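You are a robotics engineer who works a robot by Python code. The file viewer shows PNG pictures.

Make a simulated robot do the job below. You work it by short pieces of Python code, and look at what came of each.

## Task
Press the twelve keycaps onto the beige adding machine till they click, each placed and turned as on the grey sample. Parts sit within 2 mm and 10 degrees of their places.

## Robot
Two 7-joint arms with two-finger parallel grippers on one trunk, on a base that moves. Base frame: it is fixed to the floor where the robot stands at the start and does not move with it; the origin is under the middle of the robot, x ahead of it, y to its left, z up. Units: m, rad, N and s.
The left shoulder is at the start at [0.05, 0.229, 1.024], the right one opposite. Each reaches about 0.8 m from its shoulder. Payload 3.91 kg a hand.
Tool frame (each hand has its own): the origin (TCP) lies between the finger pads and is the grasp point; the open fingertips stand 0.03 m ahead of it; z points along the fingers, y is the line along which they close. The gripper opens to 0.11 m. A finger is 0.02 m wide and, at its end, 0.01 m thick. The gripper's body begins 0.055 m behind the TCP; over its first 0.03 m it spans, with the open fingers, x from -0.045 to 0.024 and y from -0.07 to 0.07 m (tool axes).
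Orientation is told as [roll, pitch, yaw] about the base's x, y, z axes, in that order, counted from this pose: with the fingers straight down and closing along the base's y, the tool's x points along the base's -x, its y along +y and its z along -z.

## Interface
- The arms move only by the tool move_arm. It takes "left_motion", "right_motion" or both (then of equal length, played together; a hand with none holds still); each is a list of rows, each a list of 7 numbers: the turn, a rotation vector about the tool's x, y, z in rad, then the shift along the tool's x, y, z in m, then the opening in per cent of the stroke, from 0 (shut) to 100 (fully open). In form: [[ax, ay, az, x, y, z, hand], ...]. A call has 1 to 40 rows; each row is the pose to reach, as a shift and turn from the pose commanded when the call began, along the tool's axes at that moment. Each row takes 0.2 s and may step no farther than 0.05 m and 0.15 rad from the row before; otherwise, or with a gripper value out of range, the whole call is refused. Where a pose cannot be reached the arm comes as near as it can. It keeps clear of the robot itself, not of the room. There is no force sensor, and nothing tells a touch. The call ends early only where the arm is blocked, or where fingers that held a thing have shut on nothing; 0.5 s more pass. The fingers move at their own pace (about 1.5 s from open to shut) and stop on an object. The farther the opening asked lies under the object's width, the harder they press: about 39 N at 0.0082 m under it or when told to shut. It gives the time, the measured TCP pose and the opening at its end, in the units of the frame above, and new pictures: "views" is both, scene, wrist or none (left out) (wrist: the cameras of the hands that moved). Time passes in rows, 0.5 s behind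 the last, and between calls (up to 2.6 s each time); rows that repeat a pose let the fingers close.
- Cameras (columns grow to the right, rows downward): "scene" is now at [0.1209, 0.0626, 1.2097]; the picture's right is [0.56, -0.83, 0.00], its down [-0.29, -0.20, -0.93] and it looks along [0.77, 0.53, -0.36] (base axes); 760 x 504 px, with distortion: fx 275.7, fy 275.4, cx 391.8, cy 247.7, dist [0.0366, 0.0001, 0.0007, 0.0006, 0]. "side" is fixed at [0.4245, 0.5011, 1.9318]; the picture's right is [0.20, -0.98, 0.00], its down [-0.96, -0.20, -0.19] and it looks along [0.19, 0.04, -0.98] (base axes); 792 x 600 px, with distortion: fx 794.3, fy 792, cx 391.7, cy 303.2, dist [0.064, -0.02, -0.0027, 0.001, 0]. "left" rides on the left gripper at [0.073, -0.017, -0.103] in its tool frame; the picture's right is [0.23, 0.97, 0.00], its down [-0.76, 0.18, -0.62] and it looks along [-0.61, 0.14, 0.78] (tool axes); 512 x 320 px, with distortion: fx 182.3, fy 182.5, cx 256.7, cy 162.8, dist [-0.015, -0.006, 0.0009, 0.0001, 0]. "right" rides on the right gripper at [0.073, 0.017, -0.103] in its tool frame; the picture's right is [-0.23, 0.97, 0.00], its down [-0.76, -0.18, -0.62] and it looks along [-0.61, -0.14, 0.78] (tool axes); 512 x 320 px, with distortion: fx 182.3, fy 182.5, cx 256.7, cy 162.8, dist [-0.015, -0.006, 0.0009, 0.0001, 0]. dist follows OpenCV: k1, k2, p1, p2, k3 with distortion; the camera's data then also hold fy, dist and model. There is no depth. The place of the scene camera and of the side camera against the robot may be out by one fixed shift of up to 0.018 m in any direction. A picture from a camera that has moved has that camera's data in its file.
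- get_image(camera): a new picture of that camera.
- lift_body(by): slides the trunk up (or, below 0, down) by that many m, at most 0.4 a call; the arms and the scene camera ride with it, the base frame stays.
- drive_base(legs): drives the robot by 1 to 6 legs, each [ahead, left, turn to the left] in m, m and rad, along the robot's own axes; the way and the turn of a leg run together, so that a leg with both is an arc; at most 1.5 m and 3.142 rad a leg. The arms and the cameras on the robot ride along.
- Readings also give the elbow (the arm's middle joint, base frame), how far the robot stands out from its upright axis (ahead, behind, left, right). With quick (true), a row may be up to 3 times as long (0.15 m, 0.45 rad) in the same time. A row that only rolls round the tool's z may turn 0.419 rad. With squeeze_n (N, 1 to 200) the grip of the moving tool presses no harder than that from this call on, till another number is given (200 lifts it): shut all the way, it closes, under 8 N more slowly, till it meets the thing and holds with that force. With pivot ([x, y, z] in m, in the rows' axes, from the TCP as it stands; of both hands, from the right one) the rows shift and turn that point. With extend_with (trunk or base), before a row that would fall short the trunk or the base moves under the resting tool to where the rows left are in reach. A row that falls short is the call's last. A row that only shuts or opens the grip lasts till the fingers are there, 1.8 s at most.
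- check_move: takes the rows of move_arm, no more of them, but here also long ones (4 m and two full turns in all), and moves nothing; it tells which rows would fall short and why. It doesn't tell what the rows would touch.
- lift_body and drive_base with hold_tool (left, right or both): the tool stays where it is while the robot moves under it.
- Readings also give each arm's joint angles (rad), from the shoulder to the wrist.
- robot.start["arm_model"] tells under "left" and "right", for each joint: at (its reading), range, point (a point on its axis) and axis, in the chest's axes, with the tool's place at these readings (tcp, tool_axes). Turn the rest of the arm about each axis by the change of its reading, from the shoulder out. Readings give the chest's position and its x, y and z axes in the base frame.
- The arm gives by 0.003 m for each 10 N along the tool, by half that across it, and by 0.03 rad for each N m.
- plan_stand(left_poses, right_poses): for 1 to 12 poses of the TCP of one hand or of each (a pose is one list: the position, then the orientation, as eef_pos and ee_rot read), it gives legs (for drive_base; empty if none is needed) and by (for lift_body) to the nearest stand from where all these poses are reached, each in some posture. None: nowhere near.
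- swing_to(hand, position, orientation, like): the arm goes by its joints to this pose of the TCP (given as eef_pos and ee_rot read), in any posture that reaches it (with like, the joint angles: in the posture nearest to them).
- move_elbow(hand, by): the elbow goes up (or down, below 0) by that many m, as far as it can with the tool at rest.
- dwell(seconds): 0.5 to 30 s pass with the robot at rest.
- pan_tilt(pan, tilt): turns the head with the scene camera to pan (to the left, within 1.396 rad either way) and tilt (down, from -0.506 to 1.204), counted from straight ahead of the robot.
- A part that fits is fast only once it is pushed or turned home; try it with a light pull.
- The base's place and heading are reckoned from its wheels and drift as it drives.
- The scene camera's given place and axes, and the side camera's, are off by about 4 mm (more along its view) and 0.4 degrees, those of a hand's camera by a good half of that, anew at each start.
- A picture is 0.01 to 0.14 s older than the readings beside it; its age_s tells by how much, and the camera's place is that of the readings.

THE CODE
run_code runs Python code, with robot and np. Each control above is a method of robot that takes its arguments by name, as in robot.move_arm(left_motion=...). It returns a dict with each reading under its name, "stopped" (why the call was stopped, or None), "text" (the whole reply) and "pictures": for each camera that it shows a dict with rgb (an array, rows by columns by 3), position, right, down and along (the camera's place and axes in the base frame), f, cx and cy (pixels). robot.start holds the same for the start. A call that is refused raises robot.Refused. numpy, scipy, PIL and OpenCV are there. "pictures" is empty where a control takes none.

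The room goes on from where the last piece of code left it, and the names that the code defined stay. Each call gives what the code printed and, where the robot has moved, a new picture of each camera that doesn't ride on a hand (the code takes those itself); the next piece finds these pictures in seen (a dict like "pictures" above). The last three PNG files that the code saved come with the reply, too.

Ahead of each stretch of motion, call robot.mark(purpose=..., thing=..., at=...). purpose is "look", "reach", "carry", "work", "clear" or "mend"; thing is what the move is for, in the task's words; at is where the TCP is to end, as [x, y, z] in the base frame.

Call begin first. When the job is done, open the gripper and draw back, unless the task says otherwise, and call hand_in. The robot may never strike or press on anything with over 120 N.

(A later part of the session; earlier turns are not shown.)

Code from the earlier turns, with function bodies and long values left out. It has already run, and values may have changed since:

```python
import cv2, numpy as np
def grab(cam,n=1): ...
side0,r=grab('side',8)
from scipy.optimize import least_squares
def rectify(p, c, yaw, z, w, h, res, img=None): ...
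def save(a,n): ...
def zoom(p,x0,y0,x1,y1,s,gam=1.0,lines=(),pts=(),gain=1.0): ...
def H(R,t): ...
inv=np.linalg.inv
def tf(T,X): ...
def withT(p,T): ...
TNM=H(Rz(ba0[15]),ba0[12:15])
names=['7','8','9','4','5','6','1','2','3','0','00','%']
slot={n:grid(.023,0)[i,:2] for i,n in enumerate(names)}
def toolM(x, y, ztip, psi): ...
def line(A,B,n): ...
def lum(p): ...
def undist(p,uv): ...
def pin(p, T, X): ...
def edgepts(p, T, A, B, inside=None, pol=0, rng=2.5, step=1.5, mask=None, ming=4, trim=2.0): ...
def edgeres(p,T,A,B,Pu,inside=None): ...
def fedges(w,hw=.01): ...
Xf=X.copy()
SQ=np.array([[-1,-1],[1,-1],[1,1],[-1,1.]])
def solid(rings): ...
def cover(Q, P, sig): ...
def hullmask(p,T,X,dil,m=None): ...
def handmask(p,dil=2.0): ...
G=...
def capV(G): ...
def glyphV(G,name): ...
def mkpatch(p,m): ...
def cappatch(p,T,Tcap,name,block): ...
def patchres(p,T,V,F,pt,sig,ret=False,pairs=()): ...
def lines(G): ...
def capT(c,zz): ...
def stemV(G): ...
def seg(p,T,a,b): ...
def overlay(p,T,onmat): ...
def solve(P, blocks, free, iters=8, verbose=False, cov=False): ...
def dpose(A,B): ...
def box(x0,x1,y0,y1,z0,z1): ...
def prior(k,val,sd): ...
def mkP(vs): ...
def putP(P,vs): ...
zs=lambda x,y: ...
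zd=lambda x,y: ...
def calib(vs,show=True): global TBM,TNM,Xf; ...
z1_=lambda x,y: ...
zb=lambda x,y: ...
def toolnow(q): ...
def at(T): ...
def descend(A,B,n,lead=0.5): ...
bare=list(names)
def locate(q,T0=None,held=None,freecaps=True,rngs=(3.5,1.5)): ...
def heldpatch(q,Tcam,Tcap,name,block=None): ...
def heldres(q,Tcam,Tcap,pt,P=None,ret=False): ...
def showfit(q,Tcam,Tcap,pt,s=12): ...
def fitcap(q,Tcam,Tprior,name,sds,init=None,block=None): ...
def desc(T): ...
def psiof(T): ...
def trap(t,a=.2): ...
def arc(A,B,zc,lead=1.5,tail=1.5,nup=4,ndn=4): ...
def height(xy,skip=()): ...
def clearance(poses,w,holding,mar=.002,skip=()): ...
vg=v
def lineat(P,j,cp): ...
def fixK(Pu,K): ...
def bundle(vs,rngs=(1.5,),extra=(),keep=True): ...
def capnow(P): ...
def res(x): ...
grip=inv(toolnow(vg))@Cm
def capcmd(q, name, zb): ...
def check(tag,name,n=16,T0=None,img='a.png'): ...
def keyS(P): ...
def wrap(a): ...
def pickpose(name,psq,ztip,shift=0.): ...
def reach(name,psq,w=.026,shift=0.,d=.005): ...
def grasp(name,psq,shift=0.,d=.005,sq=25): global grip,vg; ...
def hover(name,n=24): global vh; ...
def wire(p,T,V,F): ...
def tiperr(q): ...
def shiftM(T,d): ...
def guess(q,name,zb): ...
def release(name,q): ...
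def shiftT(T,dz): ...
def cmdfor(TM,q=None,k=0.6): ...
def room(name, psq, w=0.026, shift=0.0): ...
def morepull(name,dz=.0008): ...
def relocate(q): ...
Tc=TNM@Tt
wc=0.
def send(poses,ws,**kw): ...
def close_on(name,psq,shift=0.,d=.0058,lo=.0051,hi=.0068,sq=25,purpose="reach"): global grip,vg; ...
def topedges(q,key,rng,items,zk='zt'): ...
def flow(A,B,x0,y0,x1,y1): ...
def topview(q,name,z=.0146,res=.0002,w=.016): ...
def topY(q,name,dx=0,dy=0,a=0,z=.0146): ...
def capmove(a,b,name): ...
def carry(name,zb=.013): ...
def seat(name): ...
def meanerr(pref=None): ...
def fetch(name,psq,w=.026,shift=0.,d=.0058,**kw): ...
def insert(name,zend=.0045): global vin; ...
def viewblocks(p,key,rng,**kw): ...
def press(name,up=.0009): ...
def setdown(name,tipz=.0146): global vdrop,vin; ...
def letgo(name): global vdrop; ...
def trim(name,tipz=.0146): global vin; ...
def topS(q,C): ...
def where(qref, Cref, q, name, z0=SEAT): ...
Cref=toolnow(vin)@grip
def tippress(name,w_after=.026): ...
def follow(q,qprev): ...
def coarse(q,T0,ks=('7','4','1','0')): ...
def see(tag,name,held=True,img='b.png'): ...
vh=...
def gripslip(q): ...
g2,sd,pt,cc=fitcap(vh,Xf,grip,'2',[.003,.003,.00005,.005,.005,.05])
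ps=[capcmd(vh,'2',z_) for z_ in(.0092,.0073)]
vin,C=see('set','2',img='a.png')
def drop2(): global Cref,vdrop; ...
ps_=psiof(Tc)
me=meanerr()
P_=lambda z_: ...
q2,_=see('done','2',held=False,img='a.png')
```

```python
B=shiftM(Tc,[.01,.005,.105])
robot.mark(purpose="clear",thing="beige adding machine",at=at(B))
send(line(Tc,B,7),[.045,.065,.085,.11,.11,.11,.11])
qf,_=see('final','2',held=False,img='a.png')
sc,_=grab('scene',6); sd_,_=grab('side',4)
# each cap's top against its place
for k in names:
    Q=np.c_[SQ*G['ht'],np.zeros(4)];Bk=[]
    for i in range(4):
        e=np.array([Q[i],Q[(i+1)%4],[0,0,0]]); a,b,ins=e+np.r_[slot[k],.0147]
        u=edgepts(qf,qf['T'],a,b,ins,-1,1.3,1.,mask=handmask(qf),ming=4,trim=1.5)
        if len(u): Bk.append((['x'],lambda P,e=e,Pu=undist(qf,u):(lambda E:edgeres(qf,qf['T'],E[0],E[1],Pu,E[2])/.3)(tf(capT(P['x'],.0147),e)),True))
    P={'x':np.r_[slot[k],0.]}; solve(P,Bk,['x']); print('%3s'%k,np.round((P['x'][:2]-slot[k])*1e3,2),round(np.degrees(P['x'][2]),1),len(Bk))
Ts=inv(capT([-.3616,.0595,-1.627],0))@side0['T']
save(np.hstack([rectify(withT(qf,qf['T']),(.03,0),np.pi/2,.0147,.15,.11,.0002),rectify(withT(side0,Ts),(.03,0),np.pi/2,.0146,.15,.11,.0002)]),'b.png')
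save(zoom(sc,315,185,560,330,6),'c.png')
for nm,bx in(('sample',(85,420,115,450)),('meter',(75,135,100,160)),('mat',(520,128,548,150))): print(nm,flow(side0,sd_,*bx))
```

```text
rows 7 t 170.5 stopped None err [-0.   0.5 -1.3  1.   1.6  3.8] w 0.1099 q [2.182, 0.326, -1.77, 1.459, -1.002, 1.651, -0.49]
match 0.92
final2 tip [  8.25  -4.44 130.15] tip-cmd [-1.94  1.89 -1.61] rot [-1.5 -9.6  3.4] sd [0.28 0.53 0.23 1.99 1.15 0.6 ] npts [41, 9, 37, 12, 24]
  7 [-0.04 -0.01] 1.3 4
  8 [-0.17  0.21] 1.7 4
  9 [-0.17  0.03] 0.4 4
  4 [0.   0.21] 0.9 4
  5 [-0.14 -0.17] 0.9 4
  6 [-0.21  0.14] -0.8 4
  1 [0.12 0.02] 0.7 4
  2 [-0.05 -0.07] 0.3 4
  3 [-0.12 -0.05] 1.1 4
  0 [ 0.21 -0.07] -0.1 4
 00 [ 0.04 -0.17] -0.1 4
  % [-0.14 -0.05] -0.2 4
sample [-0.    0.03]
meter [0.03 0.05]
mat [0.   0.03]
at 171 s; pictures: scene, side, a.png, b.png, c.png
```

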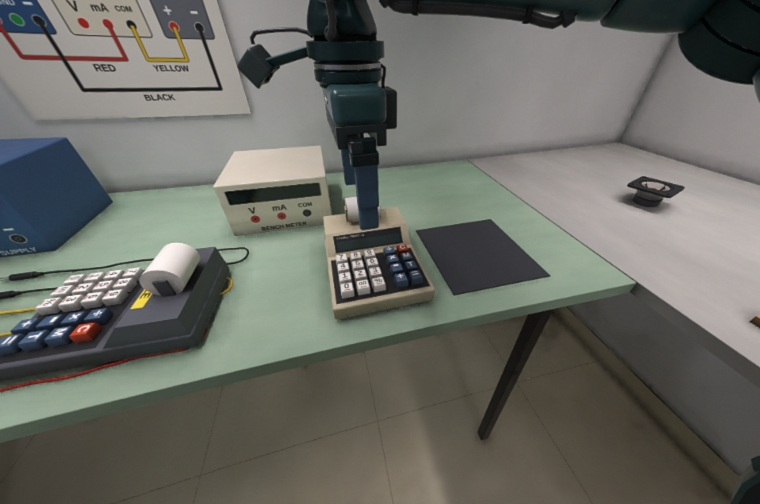

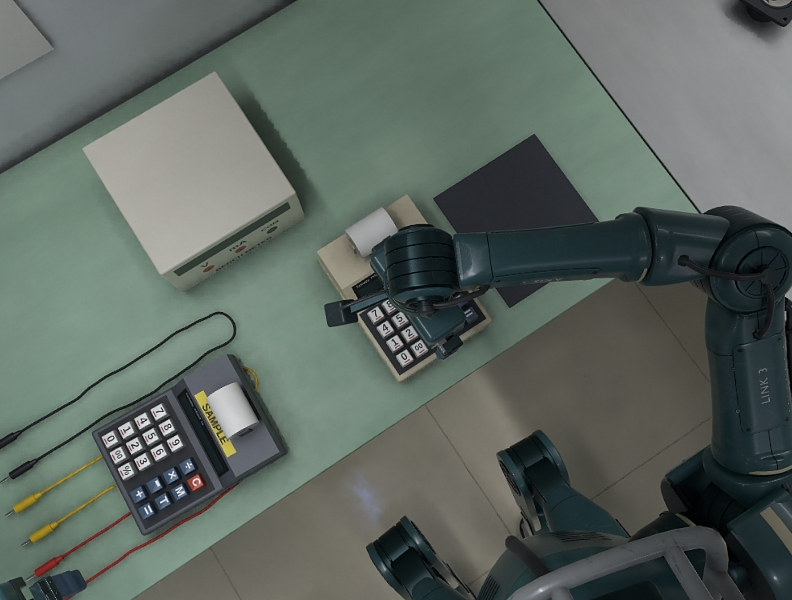

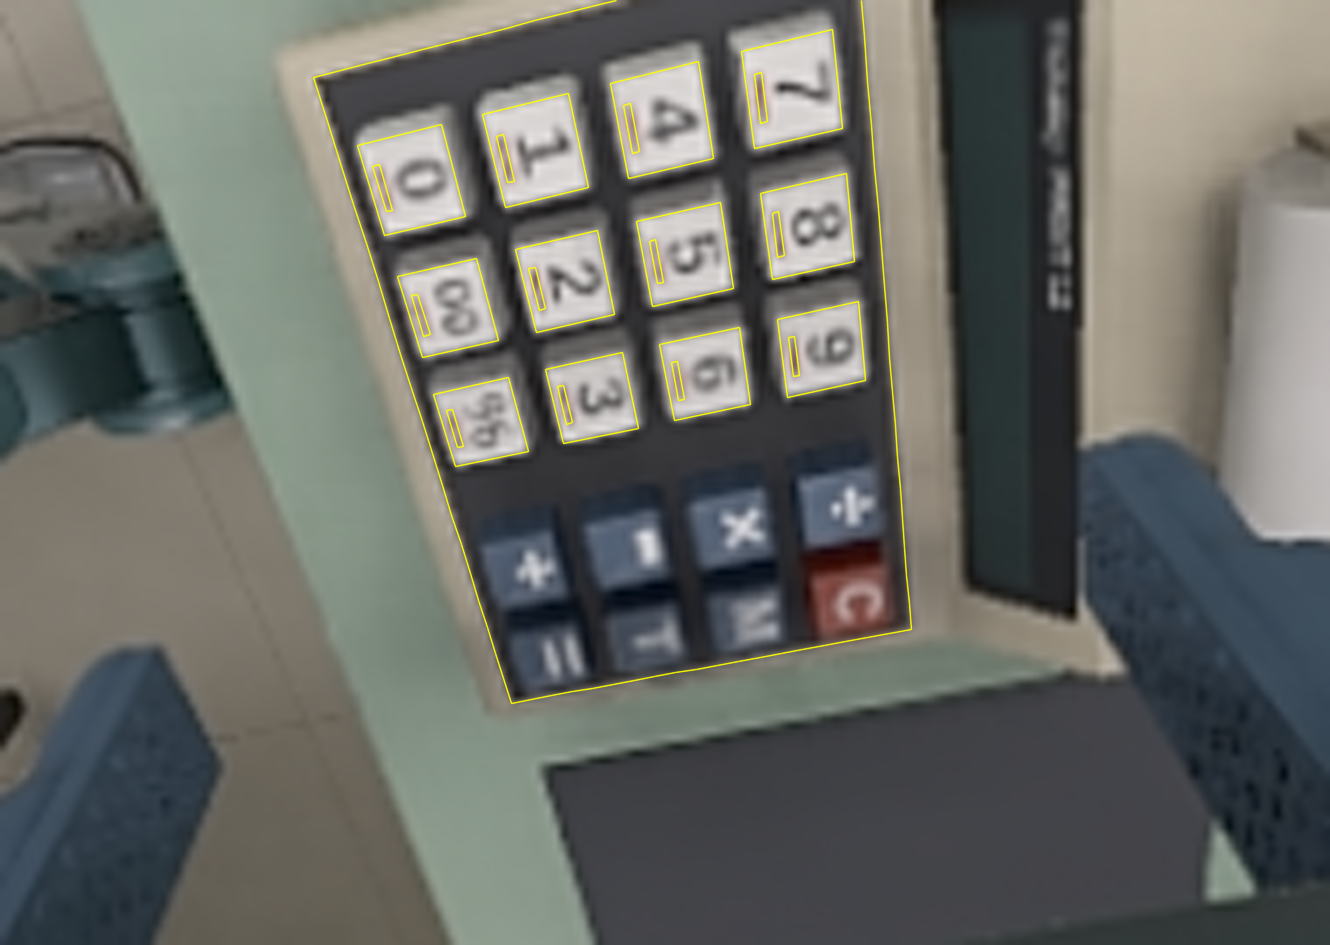

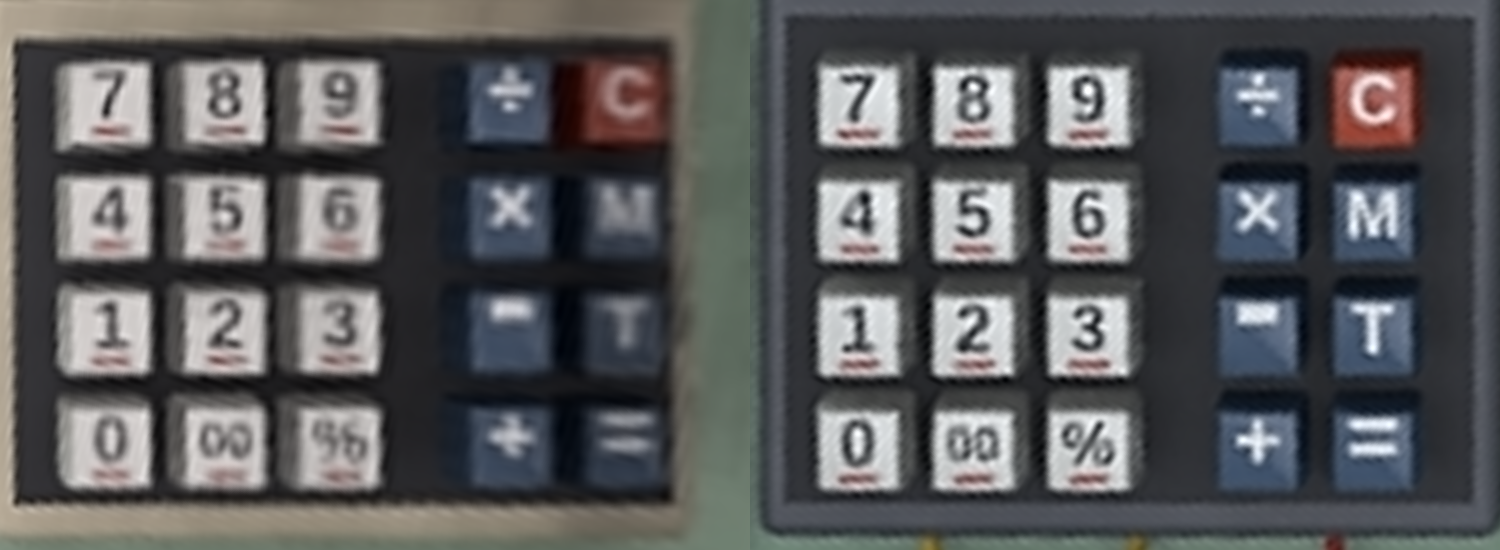

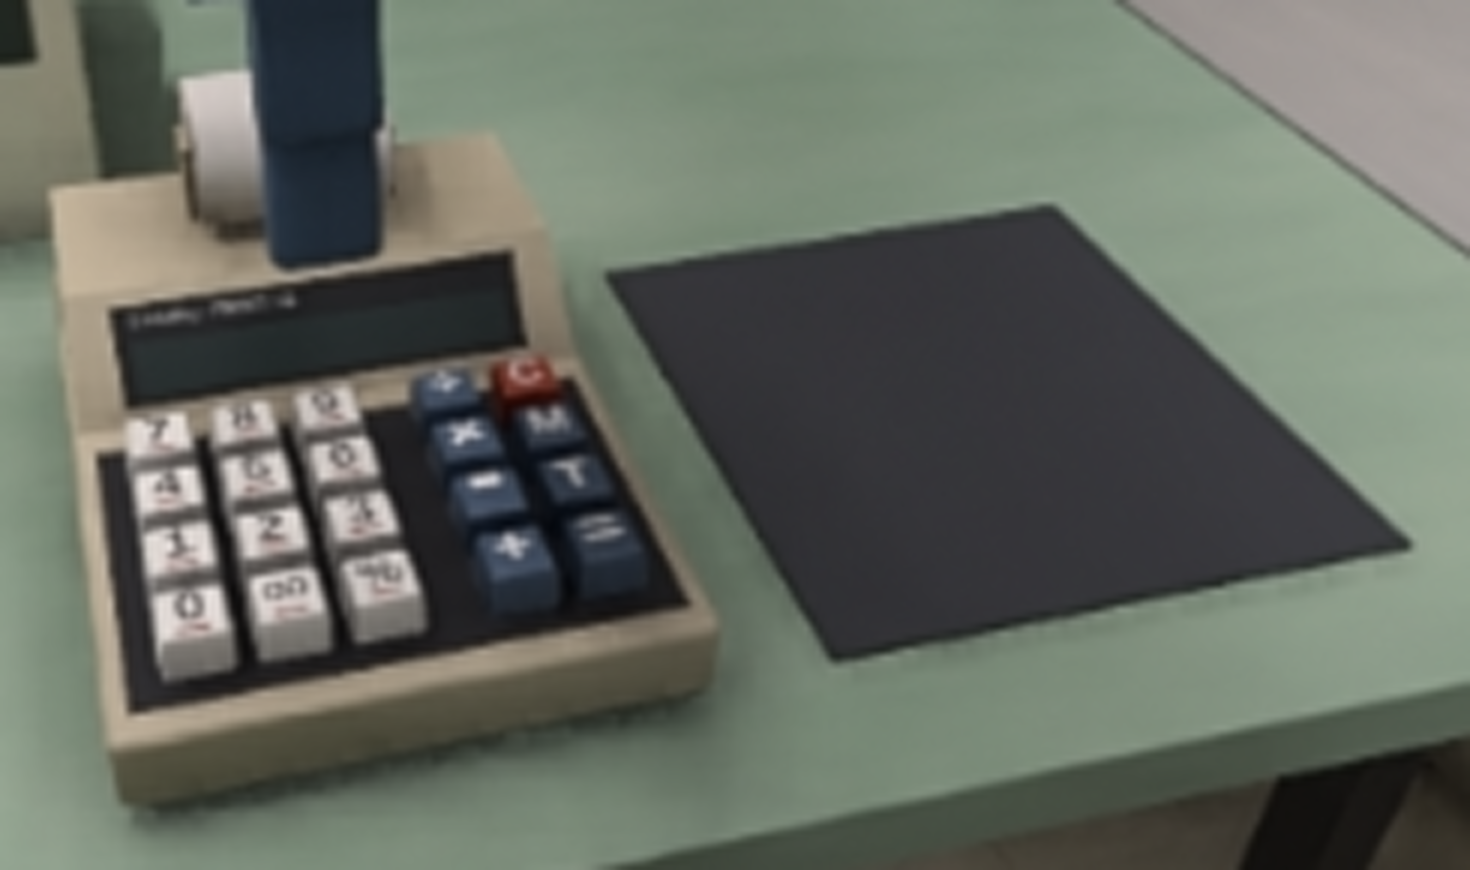

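Request:
hand_in()

```text
Handed in.
```

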